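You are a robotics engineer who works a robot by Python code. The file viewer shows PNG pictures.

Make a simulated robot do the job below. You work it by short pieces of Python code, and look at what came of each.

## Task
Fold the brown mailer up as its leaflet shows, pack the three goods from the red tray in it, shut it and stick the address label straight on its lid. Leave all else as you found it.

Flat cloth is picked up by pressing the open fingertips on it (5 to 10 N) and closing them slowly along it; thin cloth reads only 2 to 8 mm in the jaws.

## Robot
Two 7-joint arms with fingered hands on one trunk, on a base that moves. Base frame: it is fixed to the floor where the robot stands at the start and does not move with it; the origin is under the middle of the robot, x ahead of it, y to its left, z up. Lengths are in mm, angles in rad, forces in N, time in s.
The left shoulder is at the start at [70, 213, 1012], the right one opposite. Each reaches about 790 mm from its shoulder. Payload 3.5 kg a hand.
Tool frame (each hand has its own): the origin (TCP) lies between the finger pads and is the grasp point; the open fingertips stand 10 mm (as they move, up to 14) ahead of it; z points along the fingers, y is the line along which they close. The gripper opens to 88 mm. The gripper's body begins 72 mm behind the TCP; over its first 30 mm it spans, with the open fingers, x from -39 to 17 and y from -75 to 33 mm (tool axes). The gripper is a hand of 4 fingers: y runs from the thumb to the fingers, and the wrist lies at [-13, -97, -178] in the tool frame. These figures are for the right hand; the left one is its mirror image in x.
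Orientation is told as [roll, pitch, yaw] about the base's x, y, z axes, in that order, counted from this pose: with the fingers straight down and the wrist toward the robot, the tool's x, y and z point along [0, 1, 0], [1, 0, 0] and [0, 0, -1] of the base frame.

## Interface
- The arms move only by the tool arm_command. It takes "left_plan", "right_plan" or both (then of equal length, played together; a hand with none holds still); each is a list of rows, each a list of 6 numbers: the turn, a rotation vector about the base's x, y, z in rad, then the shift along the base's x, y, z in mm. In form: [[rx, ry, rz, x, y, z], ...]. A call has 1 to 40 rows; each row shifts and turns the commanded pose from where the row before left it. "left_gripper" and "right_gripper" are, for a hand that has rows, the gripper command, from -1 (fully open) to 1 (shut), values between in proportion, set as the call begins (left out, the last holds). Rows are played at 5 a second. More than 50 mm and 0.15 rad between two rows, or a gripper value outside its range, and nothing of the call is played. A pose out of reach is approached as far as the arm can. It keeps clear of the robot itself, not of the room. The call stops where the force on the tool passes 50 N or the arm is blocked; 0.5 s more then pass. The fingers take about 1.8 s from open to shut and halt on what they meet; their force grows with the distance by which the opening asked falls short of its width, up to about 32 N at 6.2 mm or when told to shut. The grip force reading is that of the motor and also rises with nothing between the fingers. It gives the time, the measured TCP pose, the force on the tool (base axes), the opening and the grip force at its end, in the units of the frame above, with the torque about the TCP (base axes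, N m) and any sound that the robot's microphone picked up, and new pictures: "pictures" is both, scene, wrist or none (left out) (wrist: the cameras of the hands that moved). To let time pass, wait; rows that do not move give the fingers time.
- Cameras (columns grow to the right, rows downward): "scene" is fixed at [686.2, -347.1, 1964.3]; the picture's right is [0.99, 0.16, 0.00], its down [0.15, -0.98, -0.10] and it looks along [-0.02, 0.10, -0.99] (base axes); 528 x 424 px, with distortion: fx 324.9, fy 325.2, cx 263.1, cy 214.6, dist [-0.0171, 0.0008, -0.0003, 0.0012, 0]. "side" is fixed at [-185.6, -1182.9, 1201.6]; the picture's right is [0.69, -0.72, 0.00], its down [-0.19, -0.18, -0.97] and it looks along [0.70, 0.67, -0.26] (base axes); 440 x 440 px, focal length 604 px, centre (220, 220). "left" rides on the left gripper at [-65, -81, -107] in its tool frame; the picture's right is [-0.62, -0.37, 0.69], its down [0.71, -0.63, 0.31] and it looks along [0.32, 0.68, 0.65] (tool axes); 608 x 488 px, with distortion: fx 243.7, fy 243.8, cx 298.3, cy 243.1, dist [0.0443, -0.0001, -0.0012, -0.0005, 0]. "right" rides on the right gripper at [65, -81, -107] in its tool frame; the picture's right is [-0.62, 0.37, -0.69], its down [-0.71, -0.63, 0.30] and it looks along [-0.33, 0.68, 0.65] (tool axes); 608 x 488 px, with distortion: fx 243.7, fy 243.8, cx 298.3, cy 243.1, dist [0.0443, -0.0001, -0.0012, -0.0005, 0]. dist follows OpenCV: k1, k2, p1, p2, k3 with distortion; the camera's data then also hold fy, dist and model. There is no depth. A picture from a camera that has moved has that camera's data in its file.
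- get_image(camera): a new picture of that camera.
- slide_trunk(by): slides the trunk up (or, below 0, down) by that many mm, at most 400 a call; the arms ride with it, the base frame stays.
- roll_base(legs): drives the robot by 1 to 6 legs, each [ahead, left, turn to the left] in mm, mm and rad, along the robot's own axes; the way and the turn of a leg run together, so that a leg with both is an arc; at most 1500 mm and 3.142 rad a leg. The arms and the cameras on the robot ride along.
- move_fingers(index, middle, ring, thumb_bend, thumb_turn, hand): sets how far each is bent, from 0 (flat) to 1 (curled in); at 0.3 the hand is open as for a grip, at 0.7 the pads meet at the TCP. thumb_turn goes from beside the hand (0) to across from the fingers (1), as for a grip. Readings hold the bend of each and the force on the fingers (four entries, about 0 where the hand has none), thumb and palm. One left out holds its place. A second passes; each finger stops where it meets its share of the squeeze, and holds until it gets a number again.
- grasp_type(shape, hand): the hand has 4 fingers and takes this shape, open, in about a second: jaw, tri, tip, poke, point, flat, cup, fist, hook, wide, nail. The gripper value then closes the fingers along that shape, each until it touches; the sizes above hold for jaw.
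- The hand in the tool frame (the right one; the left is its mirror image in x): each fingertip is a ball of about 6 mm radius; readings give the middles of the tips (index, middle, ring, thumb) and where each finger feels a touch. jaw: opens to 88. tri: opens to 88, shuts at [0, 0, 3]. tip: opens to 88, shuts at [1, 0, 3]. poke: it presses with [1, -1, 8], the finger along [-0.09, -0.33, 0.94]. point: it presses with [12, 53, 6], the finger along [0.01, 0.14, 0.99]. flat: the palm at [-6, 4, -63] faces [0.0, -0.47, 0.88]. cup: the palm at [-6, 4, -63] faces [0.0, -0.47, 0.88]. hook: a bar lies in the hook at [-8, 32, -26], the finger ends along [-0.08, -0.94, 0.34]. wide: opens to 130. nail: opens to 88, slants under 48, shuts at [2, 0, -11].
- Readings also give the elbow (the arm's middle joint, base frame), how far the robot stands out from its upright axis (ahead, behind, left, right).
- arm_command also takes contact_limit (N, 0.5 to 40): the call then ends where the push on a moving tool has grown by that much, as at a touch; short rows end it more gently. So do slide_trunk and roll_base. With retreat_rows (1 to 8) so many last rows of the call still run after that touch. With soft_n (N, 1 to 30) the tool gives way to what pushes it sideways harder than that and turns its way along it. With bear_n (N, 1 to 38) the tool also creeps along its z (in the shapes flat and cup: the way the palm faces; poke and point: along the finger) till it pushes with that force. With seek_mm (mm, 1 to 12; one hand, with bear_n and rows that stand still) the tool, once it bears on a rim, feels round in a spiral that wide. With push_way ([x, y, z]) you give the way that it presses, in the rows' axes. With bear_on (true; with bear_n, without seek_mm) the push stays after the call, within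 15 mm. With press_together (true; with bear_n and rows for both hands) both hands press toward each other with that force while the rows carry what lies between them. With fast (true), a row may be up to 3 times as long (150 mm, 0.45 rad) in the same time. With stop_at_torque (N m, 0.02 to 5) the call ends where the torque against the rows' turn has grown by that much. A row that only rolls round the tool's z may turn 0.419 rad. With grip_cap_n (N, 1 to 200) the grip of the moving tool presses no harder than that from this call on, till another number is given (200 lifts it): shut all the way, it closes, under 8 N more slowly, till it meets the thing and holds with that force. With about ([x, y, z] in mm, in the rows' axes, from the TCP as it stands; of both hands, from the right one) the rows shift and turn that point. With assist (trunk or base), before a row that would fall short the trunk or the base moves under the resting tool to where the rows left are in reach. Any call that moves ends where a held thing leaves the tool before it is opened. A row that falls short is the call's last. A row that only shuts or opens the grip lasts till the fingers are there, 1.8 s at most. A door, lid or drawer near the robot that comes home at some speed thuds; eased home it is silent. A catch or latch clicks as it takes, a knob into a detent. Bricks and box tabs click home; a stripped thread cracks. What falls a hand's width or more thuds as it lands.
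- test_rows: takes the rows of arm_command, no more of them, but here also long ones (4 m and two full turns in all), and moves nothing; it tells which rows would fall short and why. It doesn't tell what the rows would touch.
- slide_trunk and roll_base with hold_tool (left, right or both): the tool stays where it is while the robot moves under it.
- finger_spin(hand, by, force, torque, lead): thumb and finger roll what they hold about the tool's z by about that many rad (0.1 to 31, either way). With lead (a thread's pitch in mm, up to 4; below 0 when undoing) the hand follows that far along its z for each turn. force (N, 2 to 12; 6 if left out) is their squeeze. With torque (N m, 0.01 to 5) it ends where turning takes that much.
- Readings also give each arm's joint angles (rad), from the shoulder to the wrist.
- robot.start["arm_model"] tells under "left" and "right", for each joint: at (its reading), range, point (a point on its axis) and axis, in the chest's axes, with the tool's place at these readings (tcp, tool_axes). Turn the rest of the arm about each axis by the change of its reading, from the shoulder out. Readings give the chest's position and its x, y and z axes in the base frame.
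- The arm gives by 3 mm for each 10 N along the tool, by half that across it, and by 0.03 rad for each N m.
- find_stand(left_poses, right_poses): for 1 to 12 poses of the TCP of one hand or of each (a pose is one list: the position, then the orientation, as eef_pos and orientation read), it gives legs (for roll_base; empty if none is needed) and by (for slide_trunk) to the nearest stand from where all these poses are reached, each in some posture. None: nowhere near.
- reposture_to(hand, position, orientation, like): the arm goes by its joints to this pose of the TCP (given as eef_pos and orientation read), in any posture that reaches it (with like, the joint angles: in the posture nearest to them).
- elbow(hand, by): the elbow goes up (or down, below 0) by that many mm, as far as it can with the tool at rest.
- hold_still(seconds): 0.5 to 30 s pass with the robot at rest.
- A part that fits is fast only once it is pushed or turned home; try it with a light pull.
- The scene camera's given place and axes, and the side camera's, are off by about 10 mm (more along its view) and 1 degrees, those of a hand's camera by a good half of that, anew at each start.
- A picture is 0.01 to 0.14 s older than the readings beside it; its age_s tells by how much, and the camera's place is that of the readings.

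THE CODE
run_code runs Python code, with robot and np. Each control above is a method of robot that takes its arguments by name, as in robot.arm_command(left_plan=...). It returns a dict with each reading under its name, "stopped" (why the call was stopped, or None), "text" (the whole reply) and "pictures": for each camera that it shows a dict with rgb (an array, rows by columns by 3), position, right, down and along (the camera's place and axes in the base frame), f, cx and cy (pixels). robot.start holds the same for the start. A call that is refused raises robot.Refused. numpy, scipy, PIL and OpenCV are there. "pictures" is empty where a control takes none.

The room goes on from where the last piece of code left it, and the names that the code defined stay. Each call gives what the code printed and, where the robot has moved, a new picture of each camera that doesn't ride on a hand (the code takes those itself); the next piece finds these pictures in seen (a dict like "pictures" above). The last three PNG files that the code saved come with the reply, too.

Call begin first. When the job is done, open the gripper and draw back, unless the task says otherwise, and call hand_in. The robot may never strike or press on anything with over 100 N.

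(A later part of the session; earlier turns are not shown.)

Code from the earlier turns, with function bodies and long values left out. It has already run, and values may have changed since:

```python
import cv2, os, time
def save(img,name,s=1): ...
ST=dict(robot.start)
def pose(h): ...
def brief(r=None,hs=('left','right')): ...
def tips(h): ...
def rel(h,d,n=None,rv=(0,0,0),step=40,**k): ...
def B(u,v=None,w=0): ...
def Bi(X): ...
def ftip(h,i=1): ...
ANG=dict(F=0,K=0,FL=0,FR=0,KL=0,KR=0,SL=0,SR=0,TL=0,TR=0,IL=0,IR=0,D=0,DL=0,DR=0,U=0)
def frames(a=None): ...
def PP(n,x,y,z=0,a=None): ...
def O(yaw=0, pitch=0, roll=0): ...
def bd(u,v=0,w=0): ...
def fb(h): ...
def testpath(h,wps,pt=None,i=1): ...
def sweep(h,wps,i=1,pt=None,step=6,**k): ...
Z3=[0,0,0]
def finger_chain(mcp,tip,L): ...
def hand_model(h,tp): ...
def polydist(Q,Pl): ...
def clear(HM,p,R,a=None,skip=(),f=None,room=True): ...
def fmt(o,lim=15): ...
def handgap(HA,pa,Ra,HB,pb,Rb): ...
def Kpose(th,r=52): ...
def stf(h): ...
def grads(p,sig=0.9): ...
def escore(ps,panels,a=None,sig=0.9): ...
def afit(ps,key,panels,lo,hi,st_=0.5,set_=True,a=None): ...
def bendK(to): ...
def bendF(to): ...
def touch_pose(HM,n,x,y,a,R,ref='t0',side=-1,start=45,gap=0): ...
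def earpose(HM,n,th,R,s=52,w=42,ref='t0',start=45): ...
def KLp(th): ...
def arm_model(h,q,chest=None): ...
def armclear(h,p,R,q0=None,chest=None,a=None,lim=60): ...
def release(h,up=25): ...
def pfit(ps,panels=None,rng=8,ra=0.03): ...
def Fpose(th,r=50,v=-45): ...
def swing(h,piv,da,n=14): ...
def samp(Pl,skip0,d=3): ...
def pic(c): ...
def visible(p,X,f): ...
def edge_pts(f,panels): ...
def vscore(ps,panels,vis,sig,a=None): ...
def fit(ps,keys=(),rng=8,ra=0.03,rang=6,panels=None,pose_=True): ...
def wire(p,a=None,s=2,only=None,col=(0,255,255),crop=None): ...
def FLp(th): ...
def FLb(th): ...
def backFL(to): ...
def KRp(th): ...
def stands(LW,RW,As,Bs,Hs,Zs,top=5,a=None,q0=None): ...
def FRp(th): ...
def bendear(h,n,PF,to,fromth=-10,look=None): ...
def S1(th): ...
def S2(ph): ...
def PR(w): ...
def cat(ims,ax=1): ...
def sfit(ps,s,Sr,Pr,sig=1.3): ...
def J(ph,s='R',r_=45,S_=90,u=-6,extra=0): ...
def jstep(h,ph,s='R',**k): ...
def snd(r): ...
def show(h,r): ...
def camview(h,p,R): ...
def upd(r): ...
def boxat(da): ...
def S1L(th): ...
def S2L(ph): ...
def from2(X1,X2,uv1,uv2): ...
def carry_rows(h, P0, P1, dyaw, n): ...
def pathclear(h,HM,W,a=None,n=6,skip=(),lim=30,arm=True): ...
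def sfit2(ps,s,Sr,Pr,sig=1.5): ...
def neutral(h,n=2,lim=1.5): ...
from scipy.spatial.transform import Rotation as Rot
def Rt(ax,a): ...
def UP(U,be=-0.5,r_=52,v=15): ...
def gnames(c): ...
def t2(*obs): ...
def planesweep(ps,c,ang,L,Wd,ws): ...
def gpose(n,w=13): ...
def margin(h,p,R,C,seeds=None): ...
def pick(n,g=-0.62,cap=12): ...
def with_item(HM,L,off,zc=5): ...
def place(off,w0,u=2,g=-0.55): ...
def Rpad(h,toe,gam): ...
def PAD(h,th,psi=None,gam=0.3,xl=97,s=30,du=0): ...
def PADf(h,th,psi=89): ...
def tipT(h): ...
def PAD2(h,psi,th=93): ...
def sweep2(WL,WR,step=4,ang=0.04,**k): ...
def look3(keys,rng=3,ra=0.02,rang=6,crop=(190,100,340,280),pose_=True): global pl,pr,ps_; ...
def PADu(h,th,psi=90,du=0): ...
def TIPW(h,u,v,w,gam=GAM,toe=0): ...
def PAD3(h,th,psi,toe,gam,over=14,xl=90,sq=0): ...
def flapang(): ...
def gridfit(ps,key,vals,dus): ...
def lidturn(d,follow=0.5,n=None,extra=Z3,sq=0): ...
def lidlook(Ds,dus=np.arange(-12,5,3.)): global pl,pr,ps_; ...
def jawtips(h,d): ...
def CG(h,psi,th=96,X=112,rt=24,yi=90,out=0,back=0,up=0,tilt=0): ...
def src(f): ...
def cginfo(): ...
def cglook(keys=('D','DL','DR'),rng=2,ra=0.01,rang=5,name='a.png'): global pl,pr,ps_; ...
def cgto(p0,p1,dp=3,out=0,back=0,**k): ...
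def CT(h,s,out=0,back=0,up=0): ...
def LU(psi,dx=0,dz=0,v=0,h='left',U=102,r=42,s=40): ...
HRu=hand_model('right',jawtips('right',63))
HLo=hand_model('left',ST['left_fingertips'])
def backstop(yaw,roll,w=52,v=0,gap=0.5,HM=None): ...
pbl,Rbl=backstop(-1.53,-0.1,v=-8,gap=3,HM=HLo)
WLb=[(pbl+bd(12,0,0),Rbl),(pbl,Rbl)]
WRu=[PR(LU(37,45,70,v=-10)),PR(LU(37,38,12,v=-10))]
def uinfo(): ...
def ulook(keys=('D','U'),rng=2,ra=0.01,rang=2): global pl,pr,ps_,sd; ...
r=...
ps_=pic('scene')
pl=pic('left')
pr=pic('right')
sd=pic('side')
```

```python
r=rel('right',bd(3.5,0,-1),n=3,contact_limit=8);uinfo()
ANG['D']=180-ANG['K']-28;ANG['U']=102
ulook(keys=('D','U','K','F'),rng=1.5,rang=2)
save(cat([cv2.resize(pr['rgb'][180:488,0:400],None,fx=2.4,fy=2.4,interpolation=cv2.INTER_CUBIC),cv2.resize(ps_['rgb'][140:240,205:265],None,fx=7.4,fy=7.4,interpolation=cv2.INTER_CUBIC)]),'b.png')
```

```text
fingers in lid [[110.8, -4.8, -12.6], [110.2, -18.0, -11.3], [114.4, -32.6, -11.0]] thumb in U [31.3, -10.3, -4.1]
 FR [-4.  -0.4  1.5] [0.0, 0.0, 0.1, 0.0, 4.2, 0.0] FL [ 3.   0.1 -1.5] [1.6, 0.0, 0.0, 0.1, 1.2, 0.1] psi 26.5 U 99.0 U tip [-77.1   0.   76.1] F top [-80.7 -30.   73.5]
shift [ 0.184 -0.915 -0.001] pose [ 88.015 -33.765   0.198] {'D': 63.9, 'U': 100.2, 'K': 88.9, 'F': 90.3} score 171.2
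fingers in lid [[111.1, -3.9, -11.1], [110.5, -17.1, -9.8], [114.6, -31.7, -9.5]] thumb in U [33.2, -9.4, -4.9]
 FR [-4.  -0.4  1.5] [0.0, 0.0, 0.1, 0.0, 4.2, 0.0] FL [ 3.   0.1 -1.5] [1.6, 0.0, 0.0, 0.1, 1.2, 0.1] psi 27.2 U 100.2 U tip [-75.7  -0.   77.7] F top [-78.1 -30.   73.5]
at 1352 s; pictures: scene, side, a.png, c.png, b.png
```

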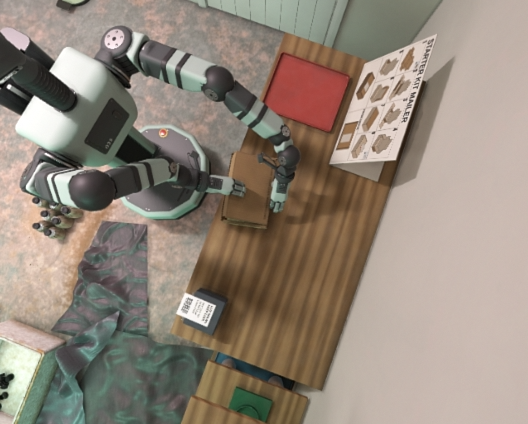

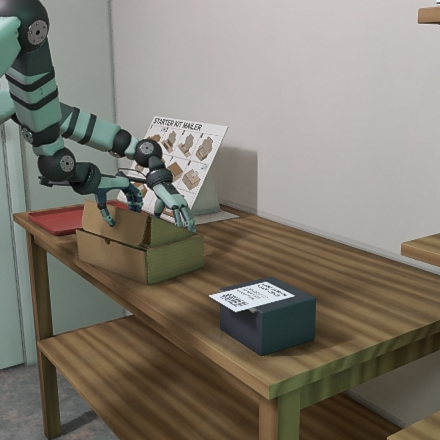

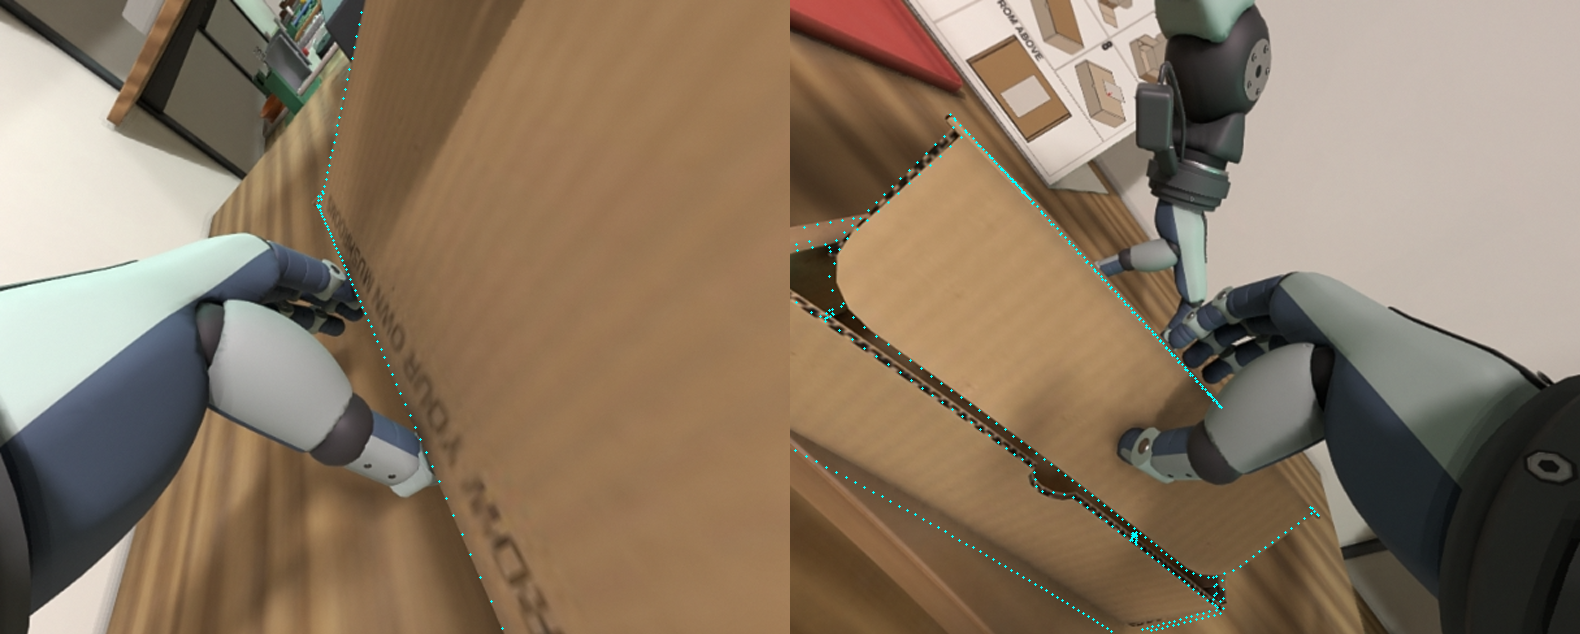

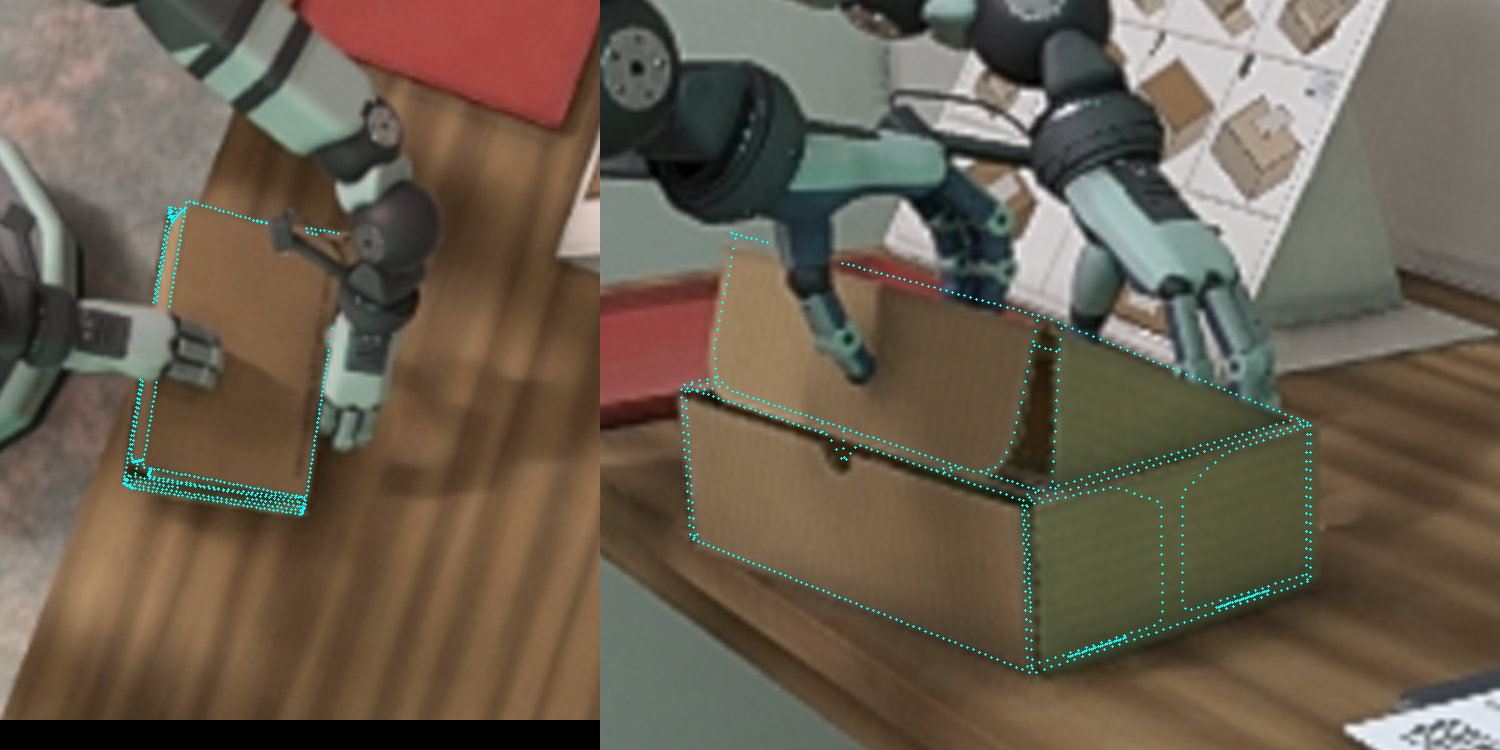

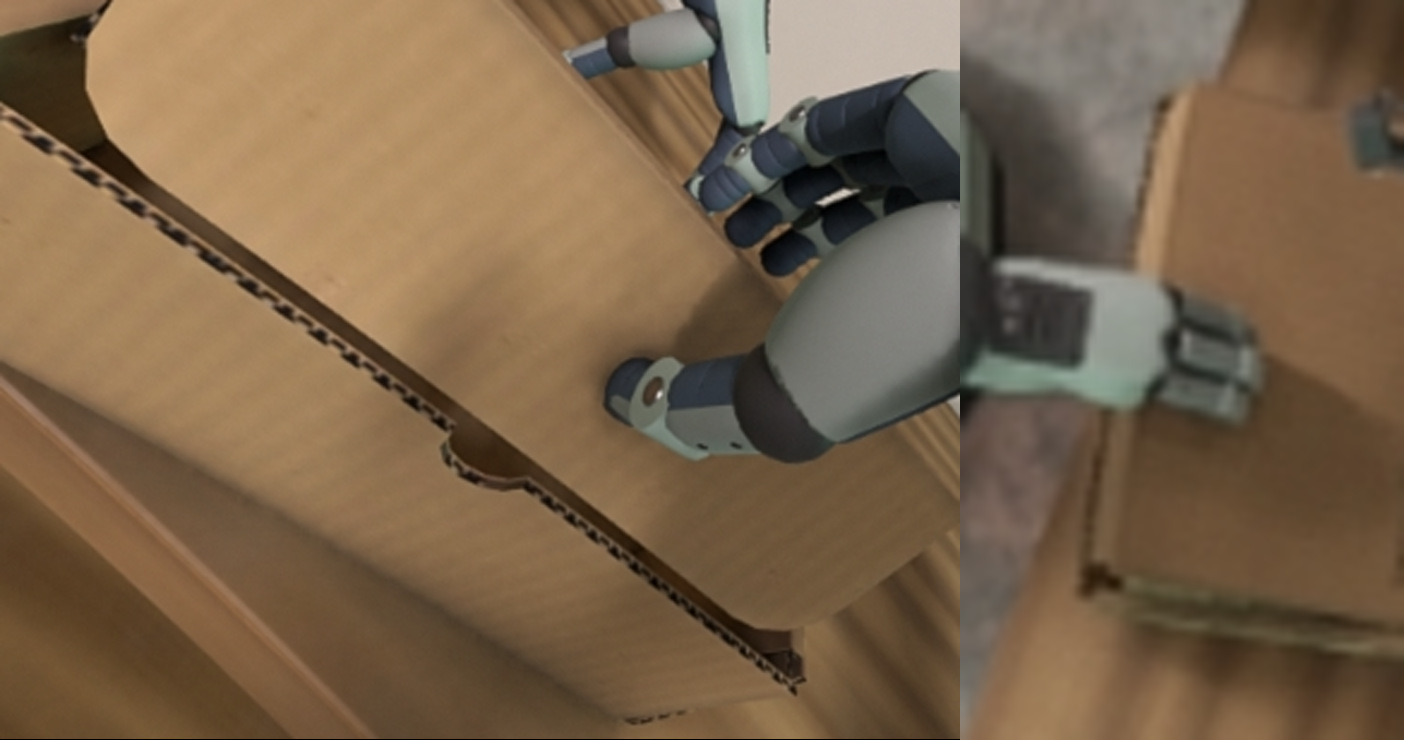

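```python
ANG['F']=88.5
def hrot(h,deg,extra=Z3):
    f=frames()['D'];c=f[:3,3];ax=-f[:3,1]
    Q=Rot.from_rotvec(ax*np.radians(deg)).as_matrix();p,R=pose(h)
    return c+Q@(p-c)+extra,Q@R
print(Bi(pose('right')[0]).round(),Bi(hrot('right',5)[0]).round())
for k in range(3):
    w=hrot('right',4)
    if Bi(w[0])[2]>Bi(pose('right')[0])[2]: print('wrong way');break
    r=sweep('right',[w],pt=Z3,step=2.5,contact_limit=5);ANG['D']+=3.6
    uinfo()
    if r['stopped']: break
ulook(keys=('D','U'),rng=1.5,rang=2)
```

```text
[-41.  -8. 126.] [-45.  -8. 115.]
STOP stopped in row 3 (right hand): the held thing left the tool; the commanded pose is now the measured one
fingers in lid [[109.2, -2.0, -17.0], [109.7, -15.2, -17.1], [111.0, -29.7, -18.1]] thumb in U [28.4, -6.5, -7.9]
 FR [-2.2 -0.1  2. ] [0.0, 0.1, 0.0, 0.1, 2.4, 0.0] FL [ 2.3 -0.6 -0.5] [1.0, 0.0, 0.1, 0.0, 1.3, 0.0] psi 23.6 U 100.2 U tip [-75.6   0.   67.9] F top [-80.4 -30.   73.5]
shift [ 0.615  0.113 -0.   ] pose [ 88.596 -33.534   0.198] {'D': 65.4, 'U': 96.7} score 160.2
fingers in lid [[110.3, -2.1, -12.7], [110.8, -15.3, -12.8], [112.2, -29.8, -13.8]] thumb in U [34.8, -6.7, -6.3]
 FR [-2.2 -0.1  2. ] [0.0, 0.1, 0.0, 0.1, 2.4, 0.0] FL [ 2.3 -0.6 -0.5] [1.0, 0.0, 0.1, 0.0, 1.3, 0.0] psi 25.7 U 96.7 U tip [-79.7   0.   74.9] F top [-80.4 -30.   73.5]
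at 1355 s; pictures: scene, side, a.png, c.png
```

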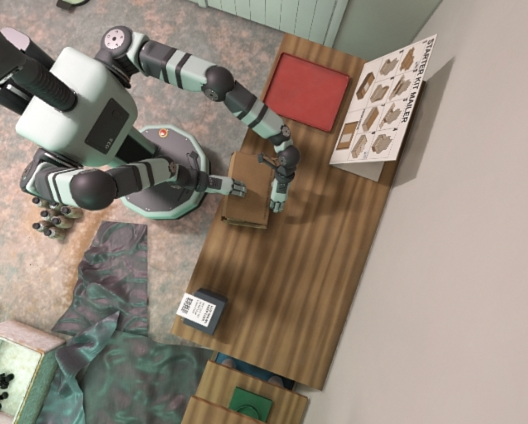

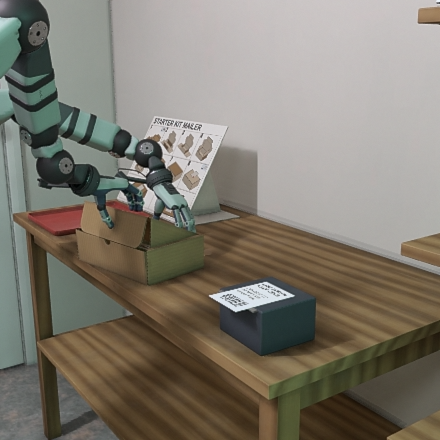

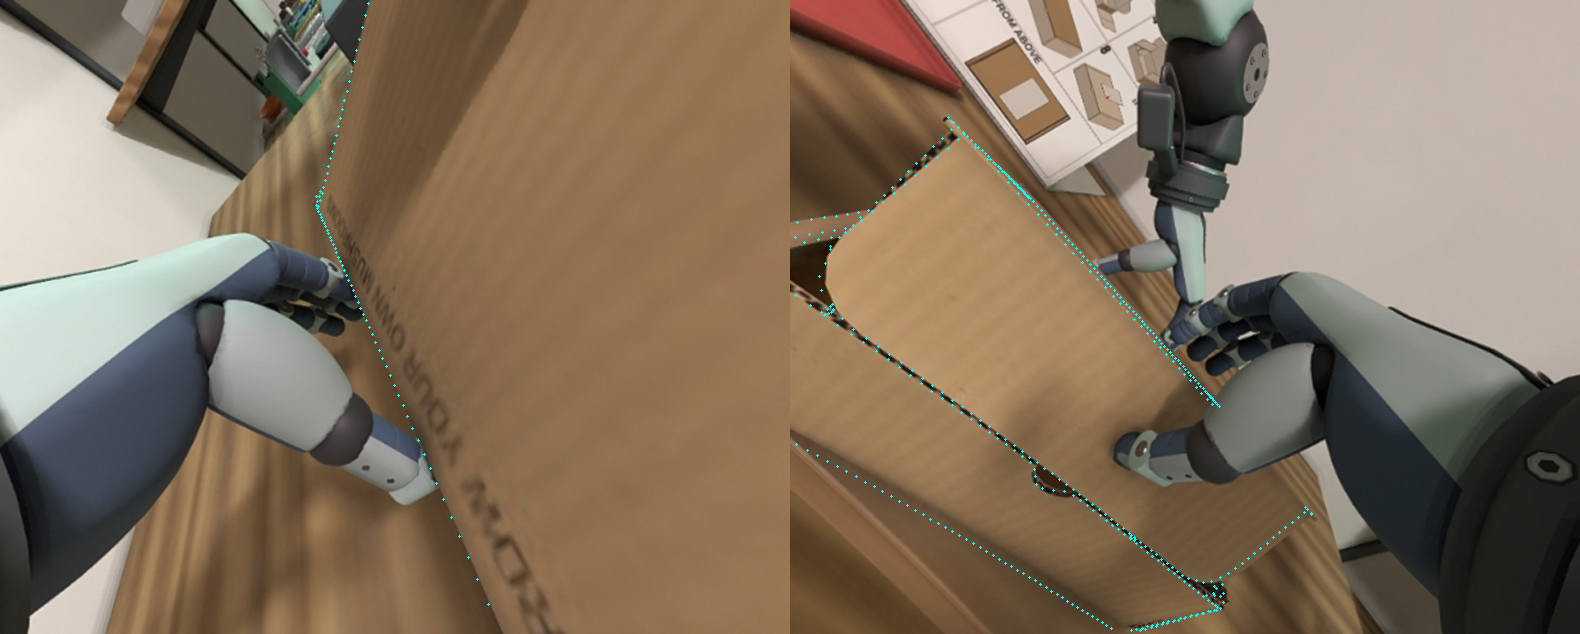

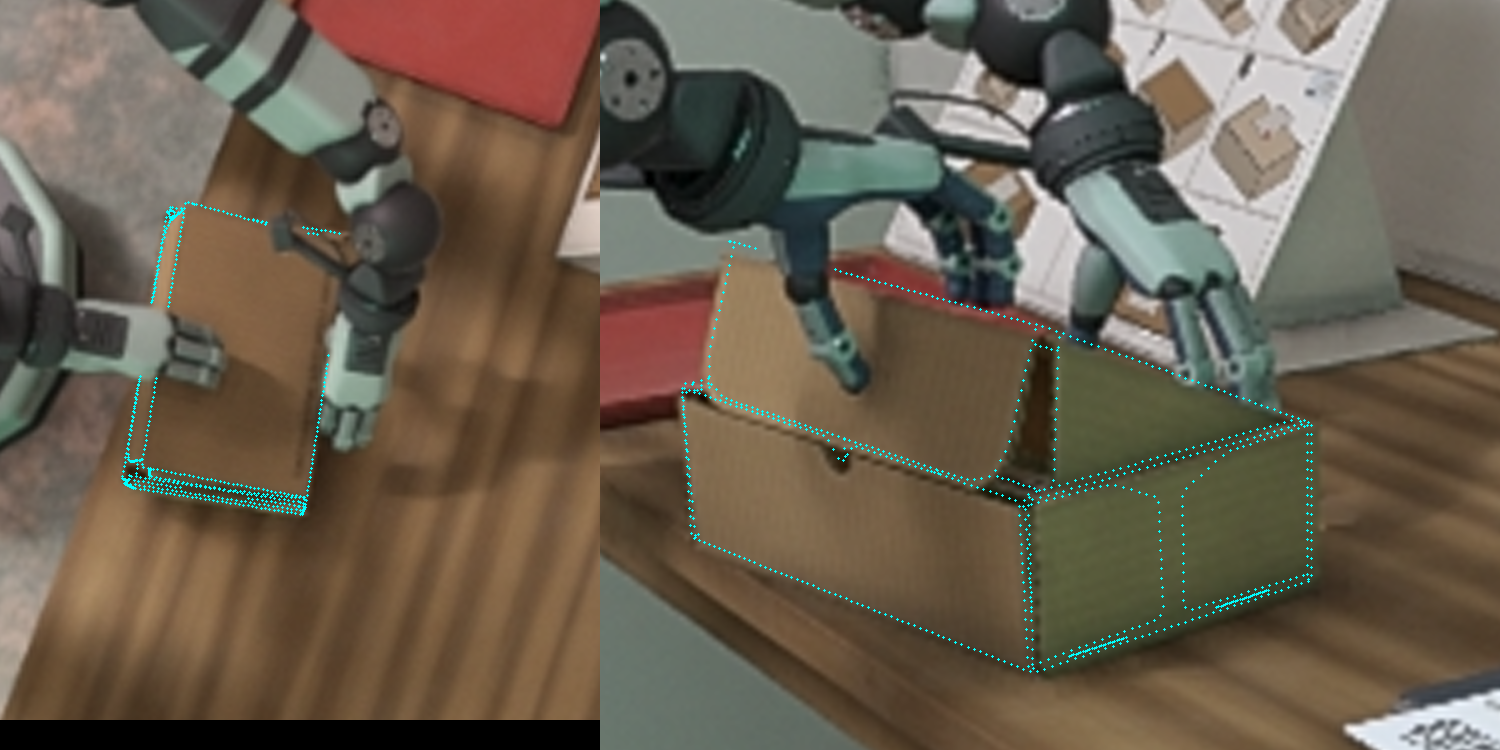

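```python
print(ST['right_fingertips'],ST['right_gripper_width'])
r=rel('right',bd(5,0,0),n=4,contact_limit=8);print(r['stopped'],ST['right_fingertips'],ST['right_gripper_width'])
ANG['U']=102
ulook(keys=('D','U'),rng=1,rang=2)
save(cat([cv2.resize(pr['rgb'][180:488,0:400],None,fx=2.4,fy=2.4,interpolation=cv2.INTER_CUBIC),cv2.resize(ps_['rgb'][140:240,205:265],None,fx=7.4,fy=7.4,interpolation=cv2.INTER_CUBIC)]),'b.png')
```

```text
[[4.5, 31.7, 3.3], [-8.7, 31.4, 2.9], [-23.2, 31.2, 1.2], [0.1, -33.7, 2.2]] 50.9
None [[4.5, 31.7, 3.3], [-8.7, 31.4, 2.9], [-23.2, 31.2, 1.2], [0.1, -32.4, 2.9]] 52.5
shift [-0.182 -0.36  -0.003] pose [ 88.488 -33.923   0.194] {'D': 65.4, 'U': 105.1} score 183.4
fingers in lid [[104.6, -1.9, -15.5], [105.0, -15.1, -15.6], [106.4, -29.6, -16.6]] thumb in U [32.1, -6.7, -3.6]
 FR [-4.5  0.5  2.1] [0.0, 0.0, 0.0, 0.0, 4.6, 0.0] FL [ 2.4  0.1 -0.1] [1.0, 0.0, 0.0, 0.1, 2.0, 0.0] psi 25.7 U 105.1 U tip [-70.   -0.   72.2] F top [-80.4 -30.   73.5]
at 1359 s; pictures: scene, side, a.png, c.png, b.png
```

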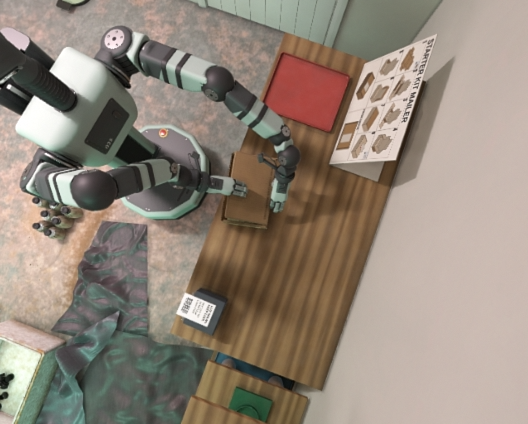

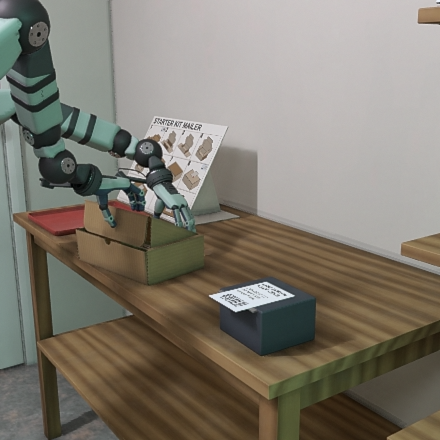

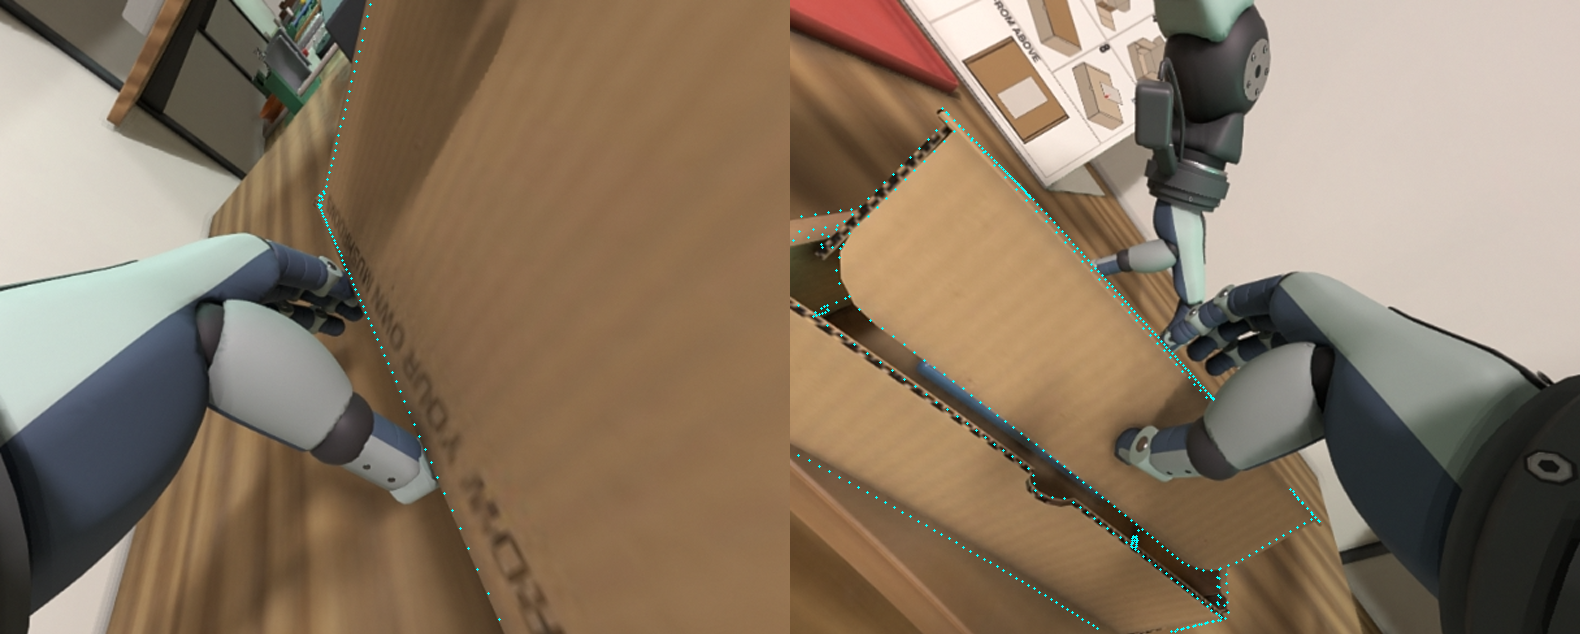

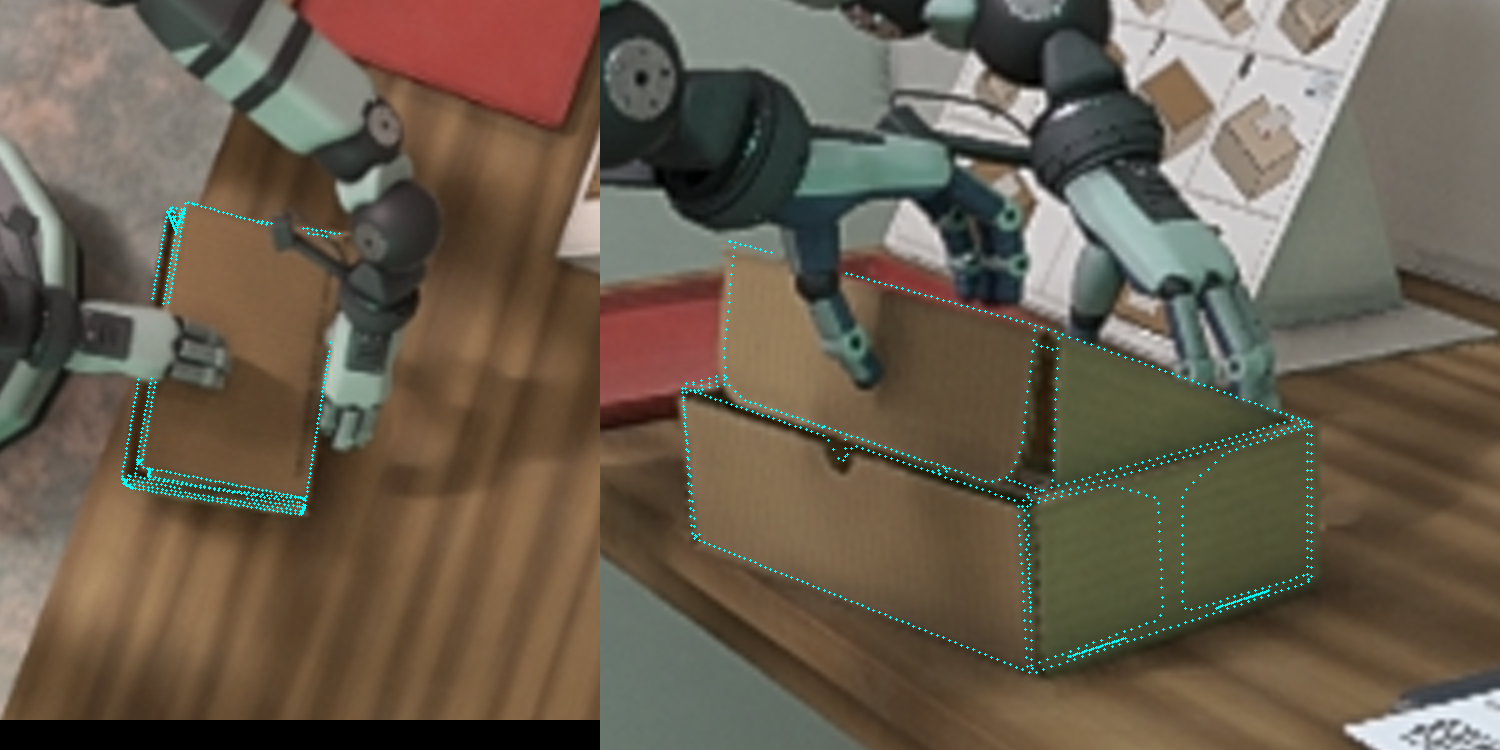

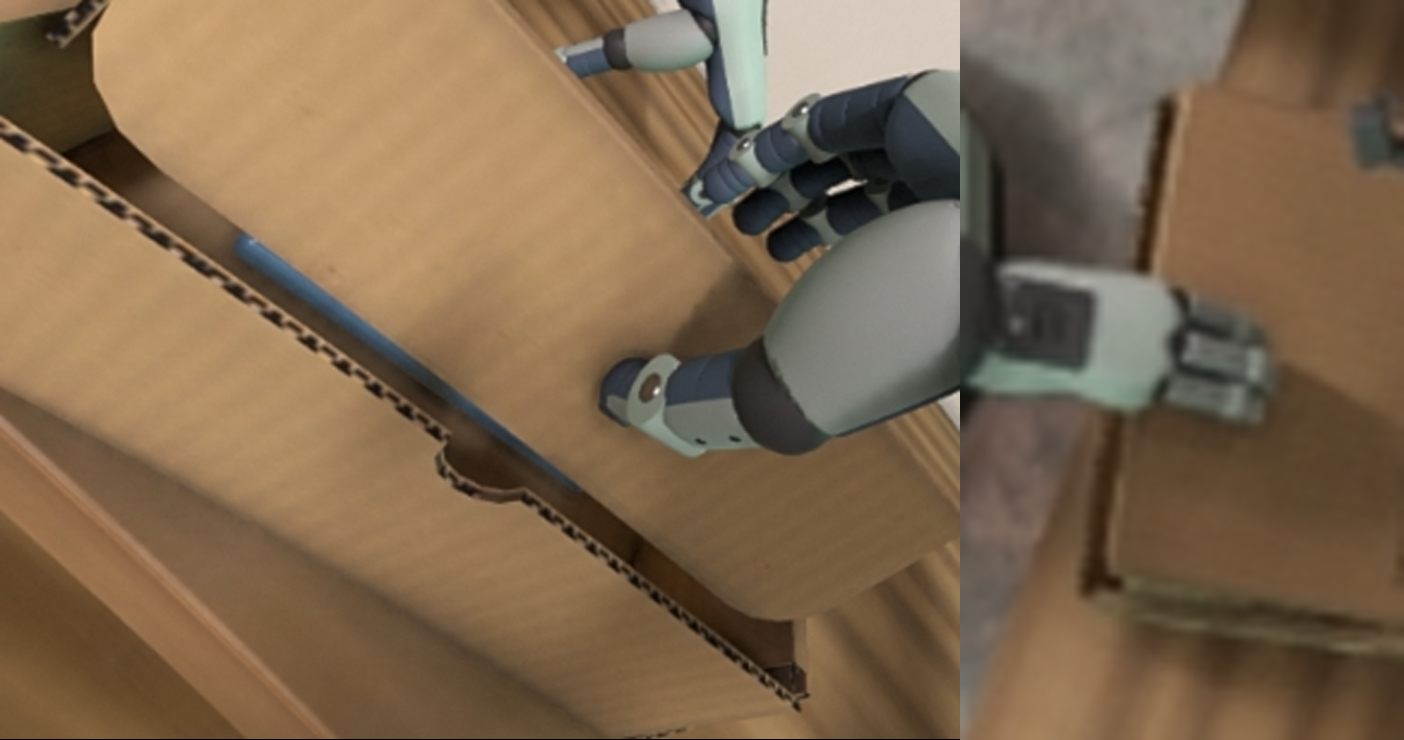

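```python
for k in range(3):
    w=hrot('right',3.4,extra=bd(-0.6,0,0))
    r=sweep('right',[w],pt=Z3,step=2.5,contact_limit=5);ANG['D']+=2.9
    uinfo()
    if r['stopped']: break
ulook(keys=('D','U'),rng=1,rang=2)
```

```text
fingers in lid [[105.5, -3.3, -16.2], [106.0, -16.5, -16.2], [107.3, -31.0, -17.2]] thumb in U [31.7, -8.0, -4.1]
 FR [-2.9 -0.9  2.5] [0.0, 0.1, 0.2, 0.2, 3.3, 0.0] FL [ 2.1  1.1 -0.6] [1.4, 0.1, 0.1, 0.0, 1.6, 0.1] psi 22.8 U 105.1 U tip [-69.8  -0.   64.6] F top [-80.4 -30.   73.5]
fingers in lid [[106.1, -3.0, -13.3], [106.5, -16.2, -13.4], [107.8, -30.7, -14.4]] thumb in U [34.9, -7.4, -4.3]
 FR [-1.8  0.7  1.8] [0.1, 0.0, 0.0, 0.0, 2.6, 0.0] FL [ 3.5  0.2 -0.3] [1.3, 0.1, 0.0, 0.1, 1.5, 0.1] psi 19.9 U 105.1 U tip [-69.1  -0.   57.1] F top [-80.4 -30.   73.5]
fingers in lid [[104.9, -4.9, -12.3], [104.4, -18.9, -12.9], [106.7, -32.6, -13.3]] thumb in U [36.2, -9.3, -3.4]
 FR [-2.1  0.6  2.1] [0.4, 0.2, 0.0, 0.0, 2.3, 0.0] FL [ 2.9 -0.3 -0.1] [1.1, 0.0, 0.0, 0.0, 1.4, 0.0] psi 17.0 U 105.1 U tip [-68.2  -0.   49.6] F top [-80.4 -30.   73.5]
shift [0.78  1.165 0.007] pose [ 89.028 -32.629   0.201] {'D': 71.6, 'U': 103.1} score 146.5
fingers in lid [[106.1, -5.9, -7.3], [105.8, -19.9, -7.9], [108.1, -33.6, -8.2]] thumb in U [43.2, -10.0, -2.7]
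 FR [-2.1  0.6  2.1] [0.4, 0.2, 0.0, 0.0, 2.3, 0.0] FL [ 2.9 -0.3 -0.1] [1.1, 0.0, 0.0, 0.0, 1.4, 0.0] psi 19.6 U 103.1 U tip [-71.5   0.   56.5] F top [-80.4 -30.   73.5]
at 1365 s; pictures: scene, side, a.png, c.png
```

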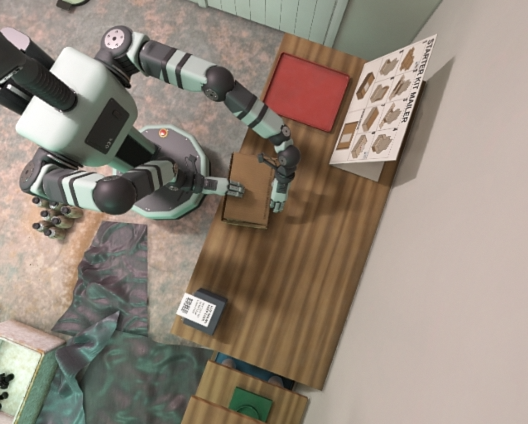

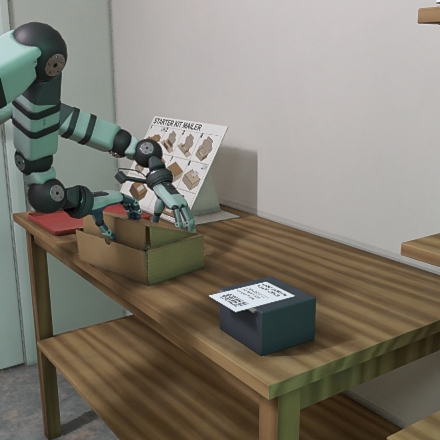

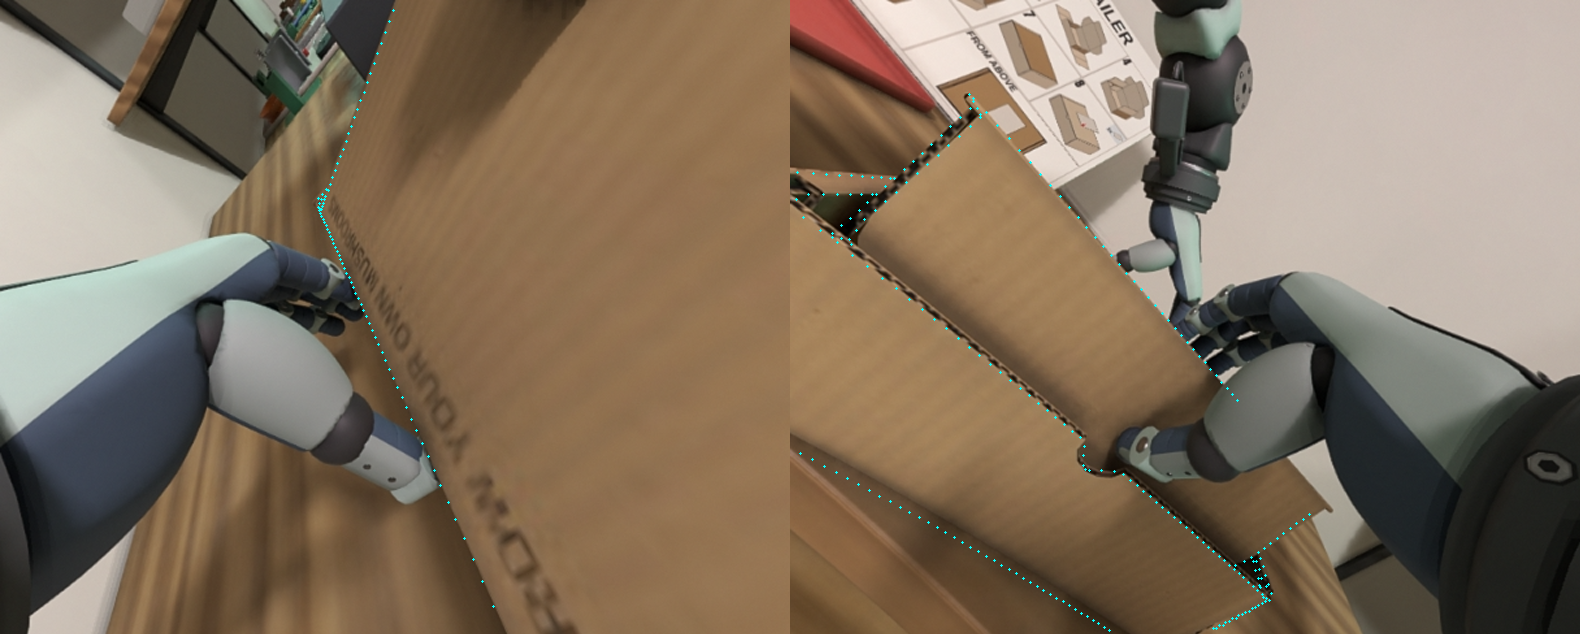

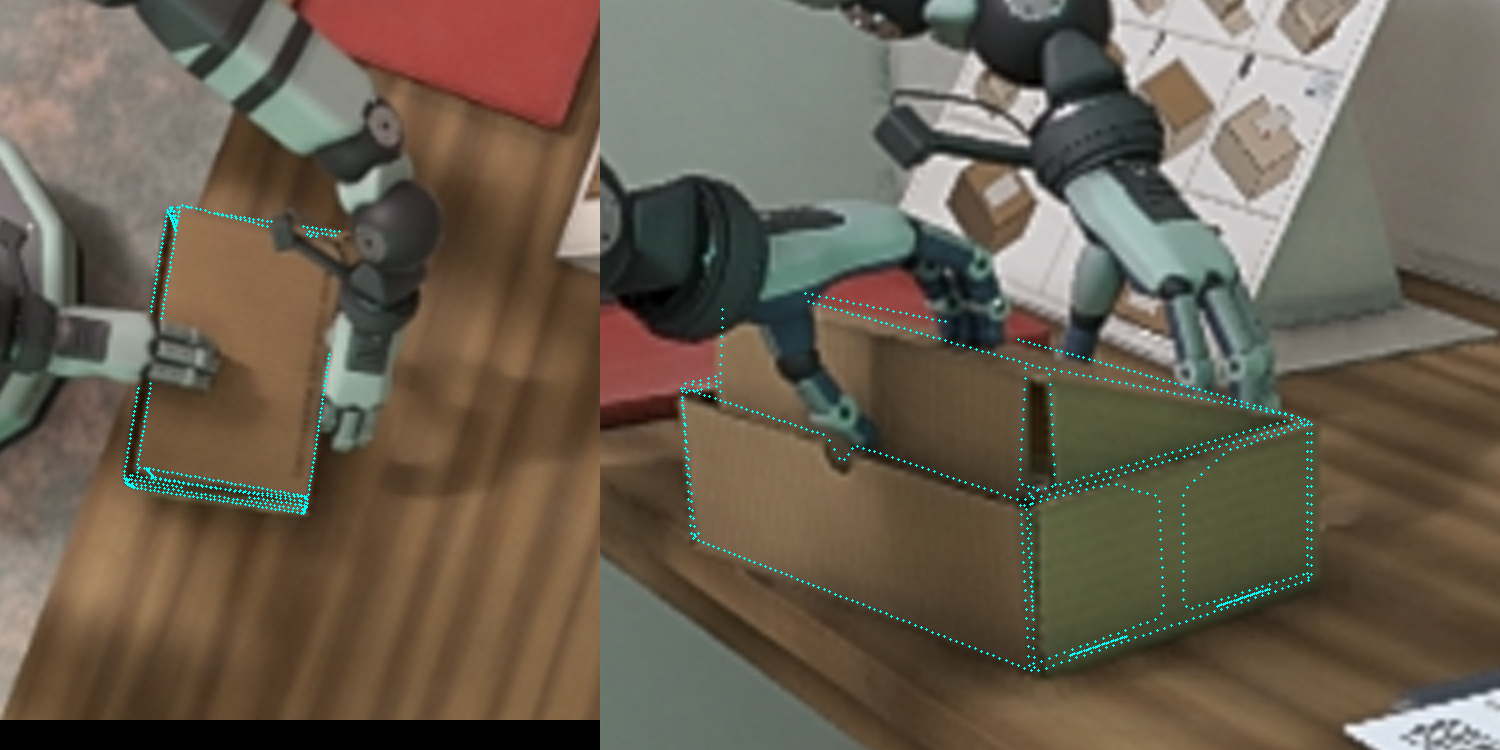

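```python
pt=ftip('right',1);X=tips('right')[1];print(Bi(X).round(),ST['right_orientation'])
W=[(X+bd(0,0,0.5),O(0,-0.42,0)),(X+bd(0,0,1),O(0,-0.25,0))]
if testpath('right',W,pt=pt):
    r=sweep('right',W,pt=pt,step=3,contact_limit=6);uinfo()
ANG['U']=95
ulook(keys=('D','U','F'),rng=1,rang=3)
```

```text
[-17. -20. 116.] [-0.001, -0.571, -0.003]
right every row is in reach
fingers in lid [[108.1, -3.6, -7.7], [108.8, -17.3, -8.1], [110.0, -31.7, -10.3]] thumb in U [24.5, -8.3, -13.7]
 FR [ 0.3 -0.3  1. ] [0.3, 0.1, 0.0, 0.0, 0.1, 0.0] FL [ 0.2 -0.5  0.3] [0.1, 0.0, 0.1, 0.1, 0.4, 0.1] psi 19.6 U 103.1 U tip [-71.5   0.   56.5] F top [-80.4 -30.   73.5]
shift [-1.257  1.12   0.005] pose [ 87.572 -31.783   0.206] {'D': 70.8, 'U': 100.5, 'F': 88.8} score 159.8
fingers in lid [[107.1, -4.7, -6.7], [107.8, -18.4, -7.1], [109.1, -32.7, -9.2]] thumb in U [27.0, -9.0, -11.4]
 FR [ 0.3 -0.3  1. ] [0.3, 0.1, 0.0, 0.0, 0.1, 0.0] FL [ 0.2 -0.5  0.3] [0.1, 0.0, 0.1, 0.1, 0.4, 0.1] psi 20.3 U 100.5 U tip [-74.7  -0.   58.9] F top [-80.  -30.   73.5]
at 1369 s; pictures: scene, side, a.png, c.png
```

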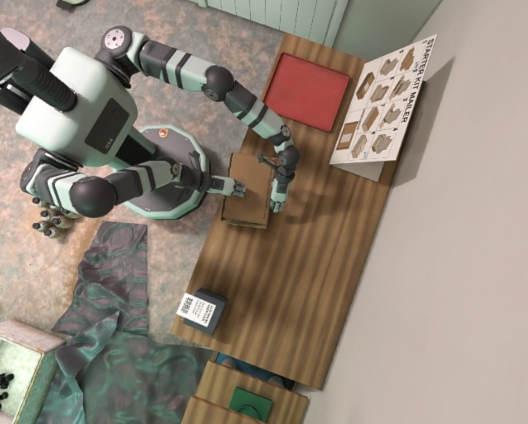

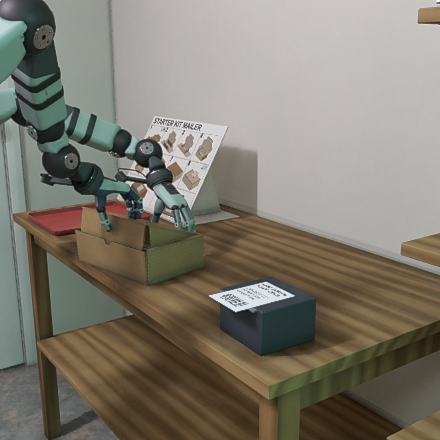

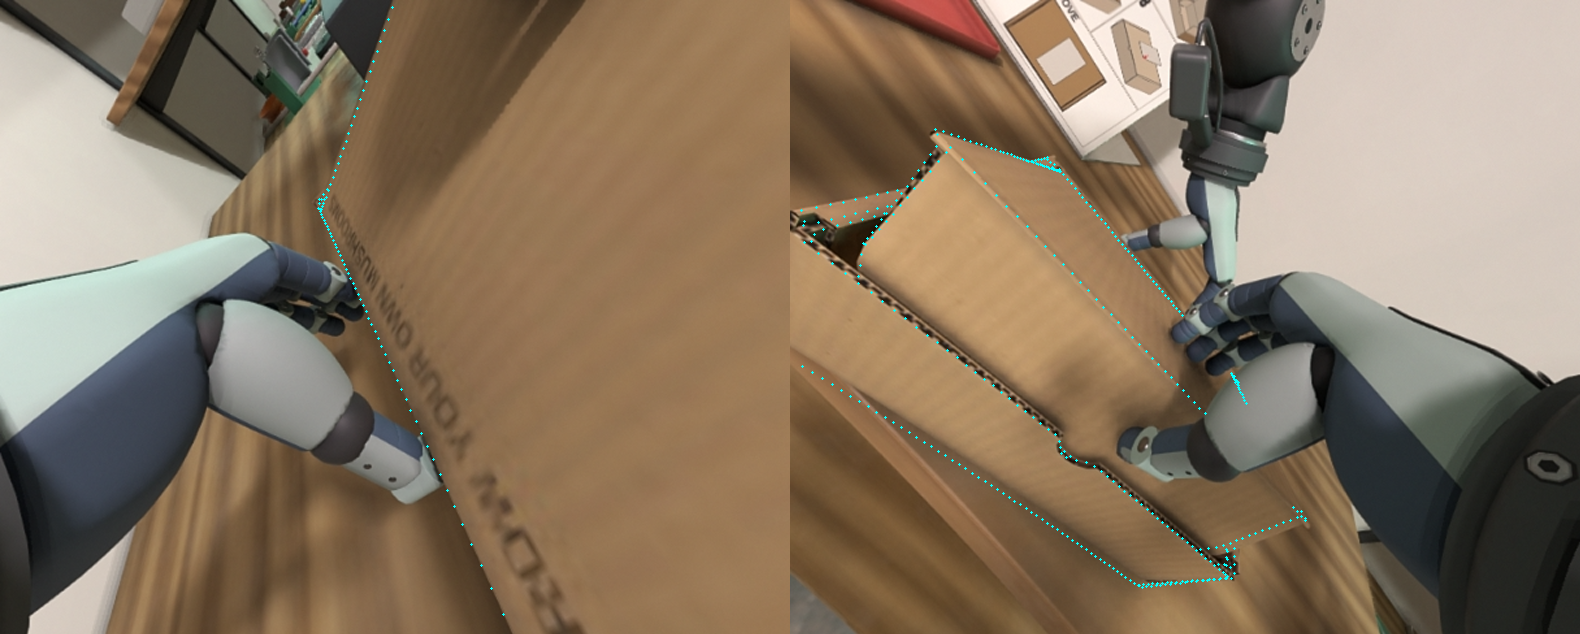

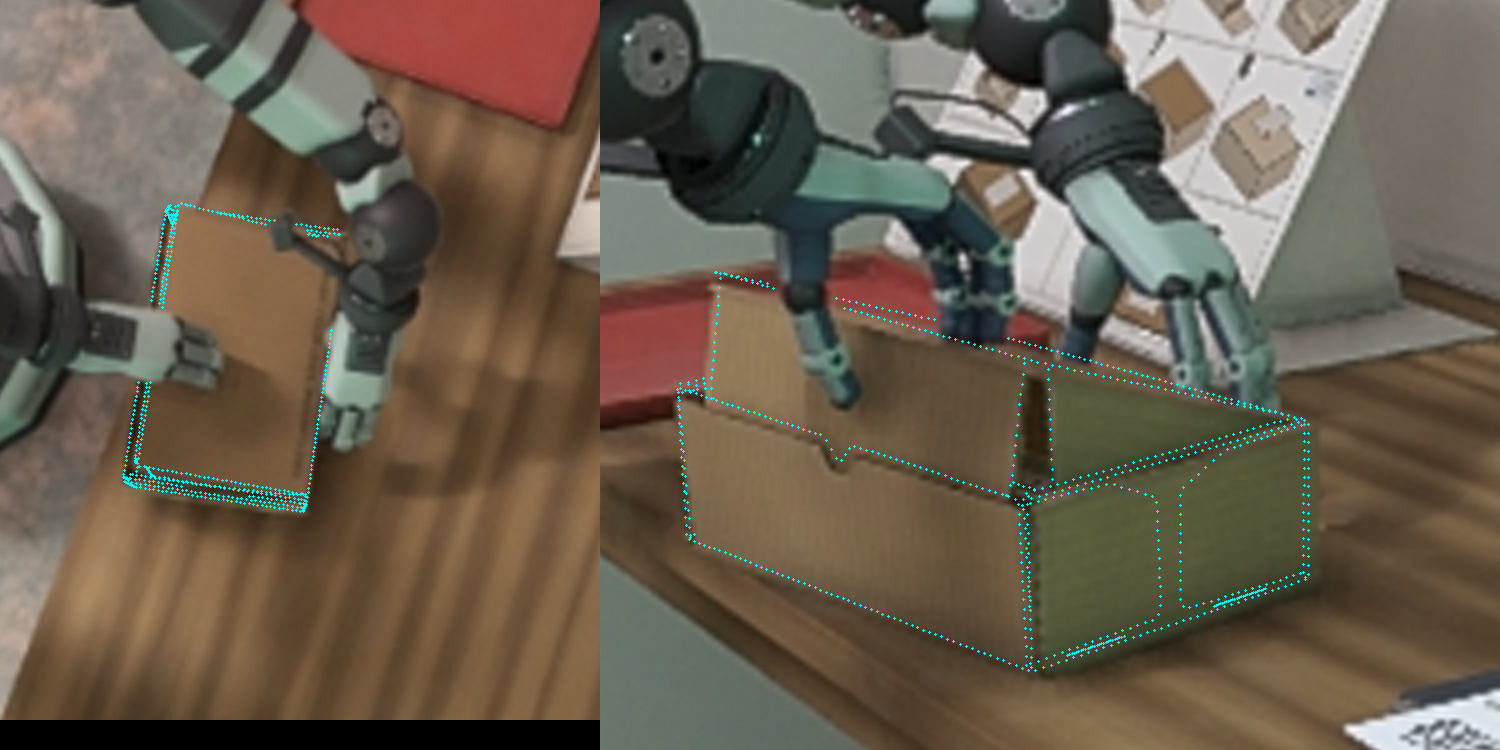

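```python
Rp=O(0,-0.25,0)
X=tips('right')[1]
W=[(X+bd(-4,0,8),Rp),(B(-45,-9,136),Rp)]
r=sweep('right',W,pt=pt,step=6,contact_limit=4);uinfo()
for wz,u in((120,-46),(108,-49),(98,-51),(91,-52),(86,-52)):
    r=sweep('right',[(B(u,-9,wz),Rp)],pt=pt,step=3,contact_limit=6)
    print(Bi(tips('right')[1]).round(1),fb('right'),ST['right_finger forces'],'L',ST['left_finger forces'])
    if r['stopped']: break
ANG['D']=180-ANG['K']-2;ANG['U']=85
ulook(keys=('D','K','F'),rng=1,rang=2)
```

```text
fingers in lid [[138.7, 7.1, -15.9], [138.4, -7.2, -15.7], [139.7, -21.6, -17.7]] thumb in U [13.1, 1.3, -40.6]
 FR [-0.1 -0.8 -0.2] [0.1, 0.1, 0.0, 0.0, 0.0, 0.1] FL [ 0.6 -0.2 -0.7] [0.0, 0.0, 0.0, 0.0, 0.0, 0.0] psi 20.3 U 100.5 U tip [-74.7  -0.   58.9] F top [-80.  -30.   73.5]
[-48.8  -7.5 119.6] [1.1 0.1 2.8] [0.0, 2.3, 0.0, 0.0, 0.0, 0.0] L [0.0, 0.1, 0.0, 0.0, 0.0, 0.0]
[-49.8  -9.7 106.6] [0.  0.1 2.2] [0.0, 2.0, 0.0, 0.0, 0.0, 0.0] L [0.0, 0.0, 0.0, 0.0, 0.0, 0.1]
[-51.8  -9.5  98.2] [0.  0.  2.2] [0.0, 1.9, 0.1, 0.1, 0.0, 0.0] L [0.0, 0.0, 0.0, 0.0, 0.0, 0.1]
[-53.6  -8.3  89.5] [-1.2 -0.3  1.2] [0.0, 1.7, 0.1, 0.0, 0.0, 0.1] L [0.0, 0.0, 0.0, 0.0, 0.0, 0.0]
[-52.6  -7.7  85.9] [0.5 1.1 1.5] [0.1, 1.6, 0.0, 0.0, 0.1, 0.1] L [0.0, 0.0, 0.1, 0.0, 0.0, 0.0]
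shift [ 0.32  -2.18   0.002] pose [ 88.331 -33.852   0.208] {'D': 89.4, 'K': 88.9, 'F': 89.3} score 162.6
fingers in lid [[134.0, 8.8, -9.0], [133.1, -5.5, -9.0], [134.3, -19.9, -11.1]] thumb in U [12.7, 2.8, -40.6]
 FR [0.5 1.1 1.5] [0.1, 1.6, 0.0, 0.0, 0.1, 0.1] FL [ 0.1 -0.4  0.4] [0.0, 0.0, 0.1, 0.0, 0.0, 0.0] psi 1.7 U 85 U tip [-80.5  -0.   10. ] F top [-79.4 -30.   73.5]
at 1379 s; pictures: scene, side, a.png, c.png
```

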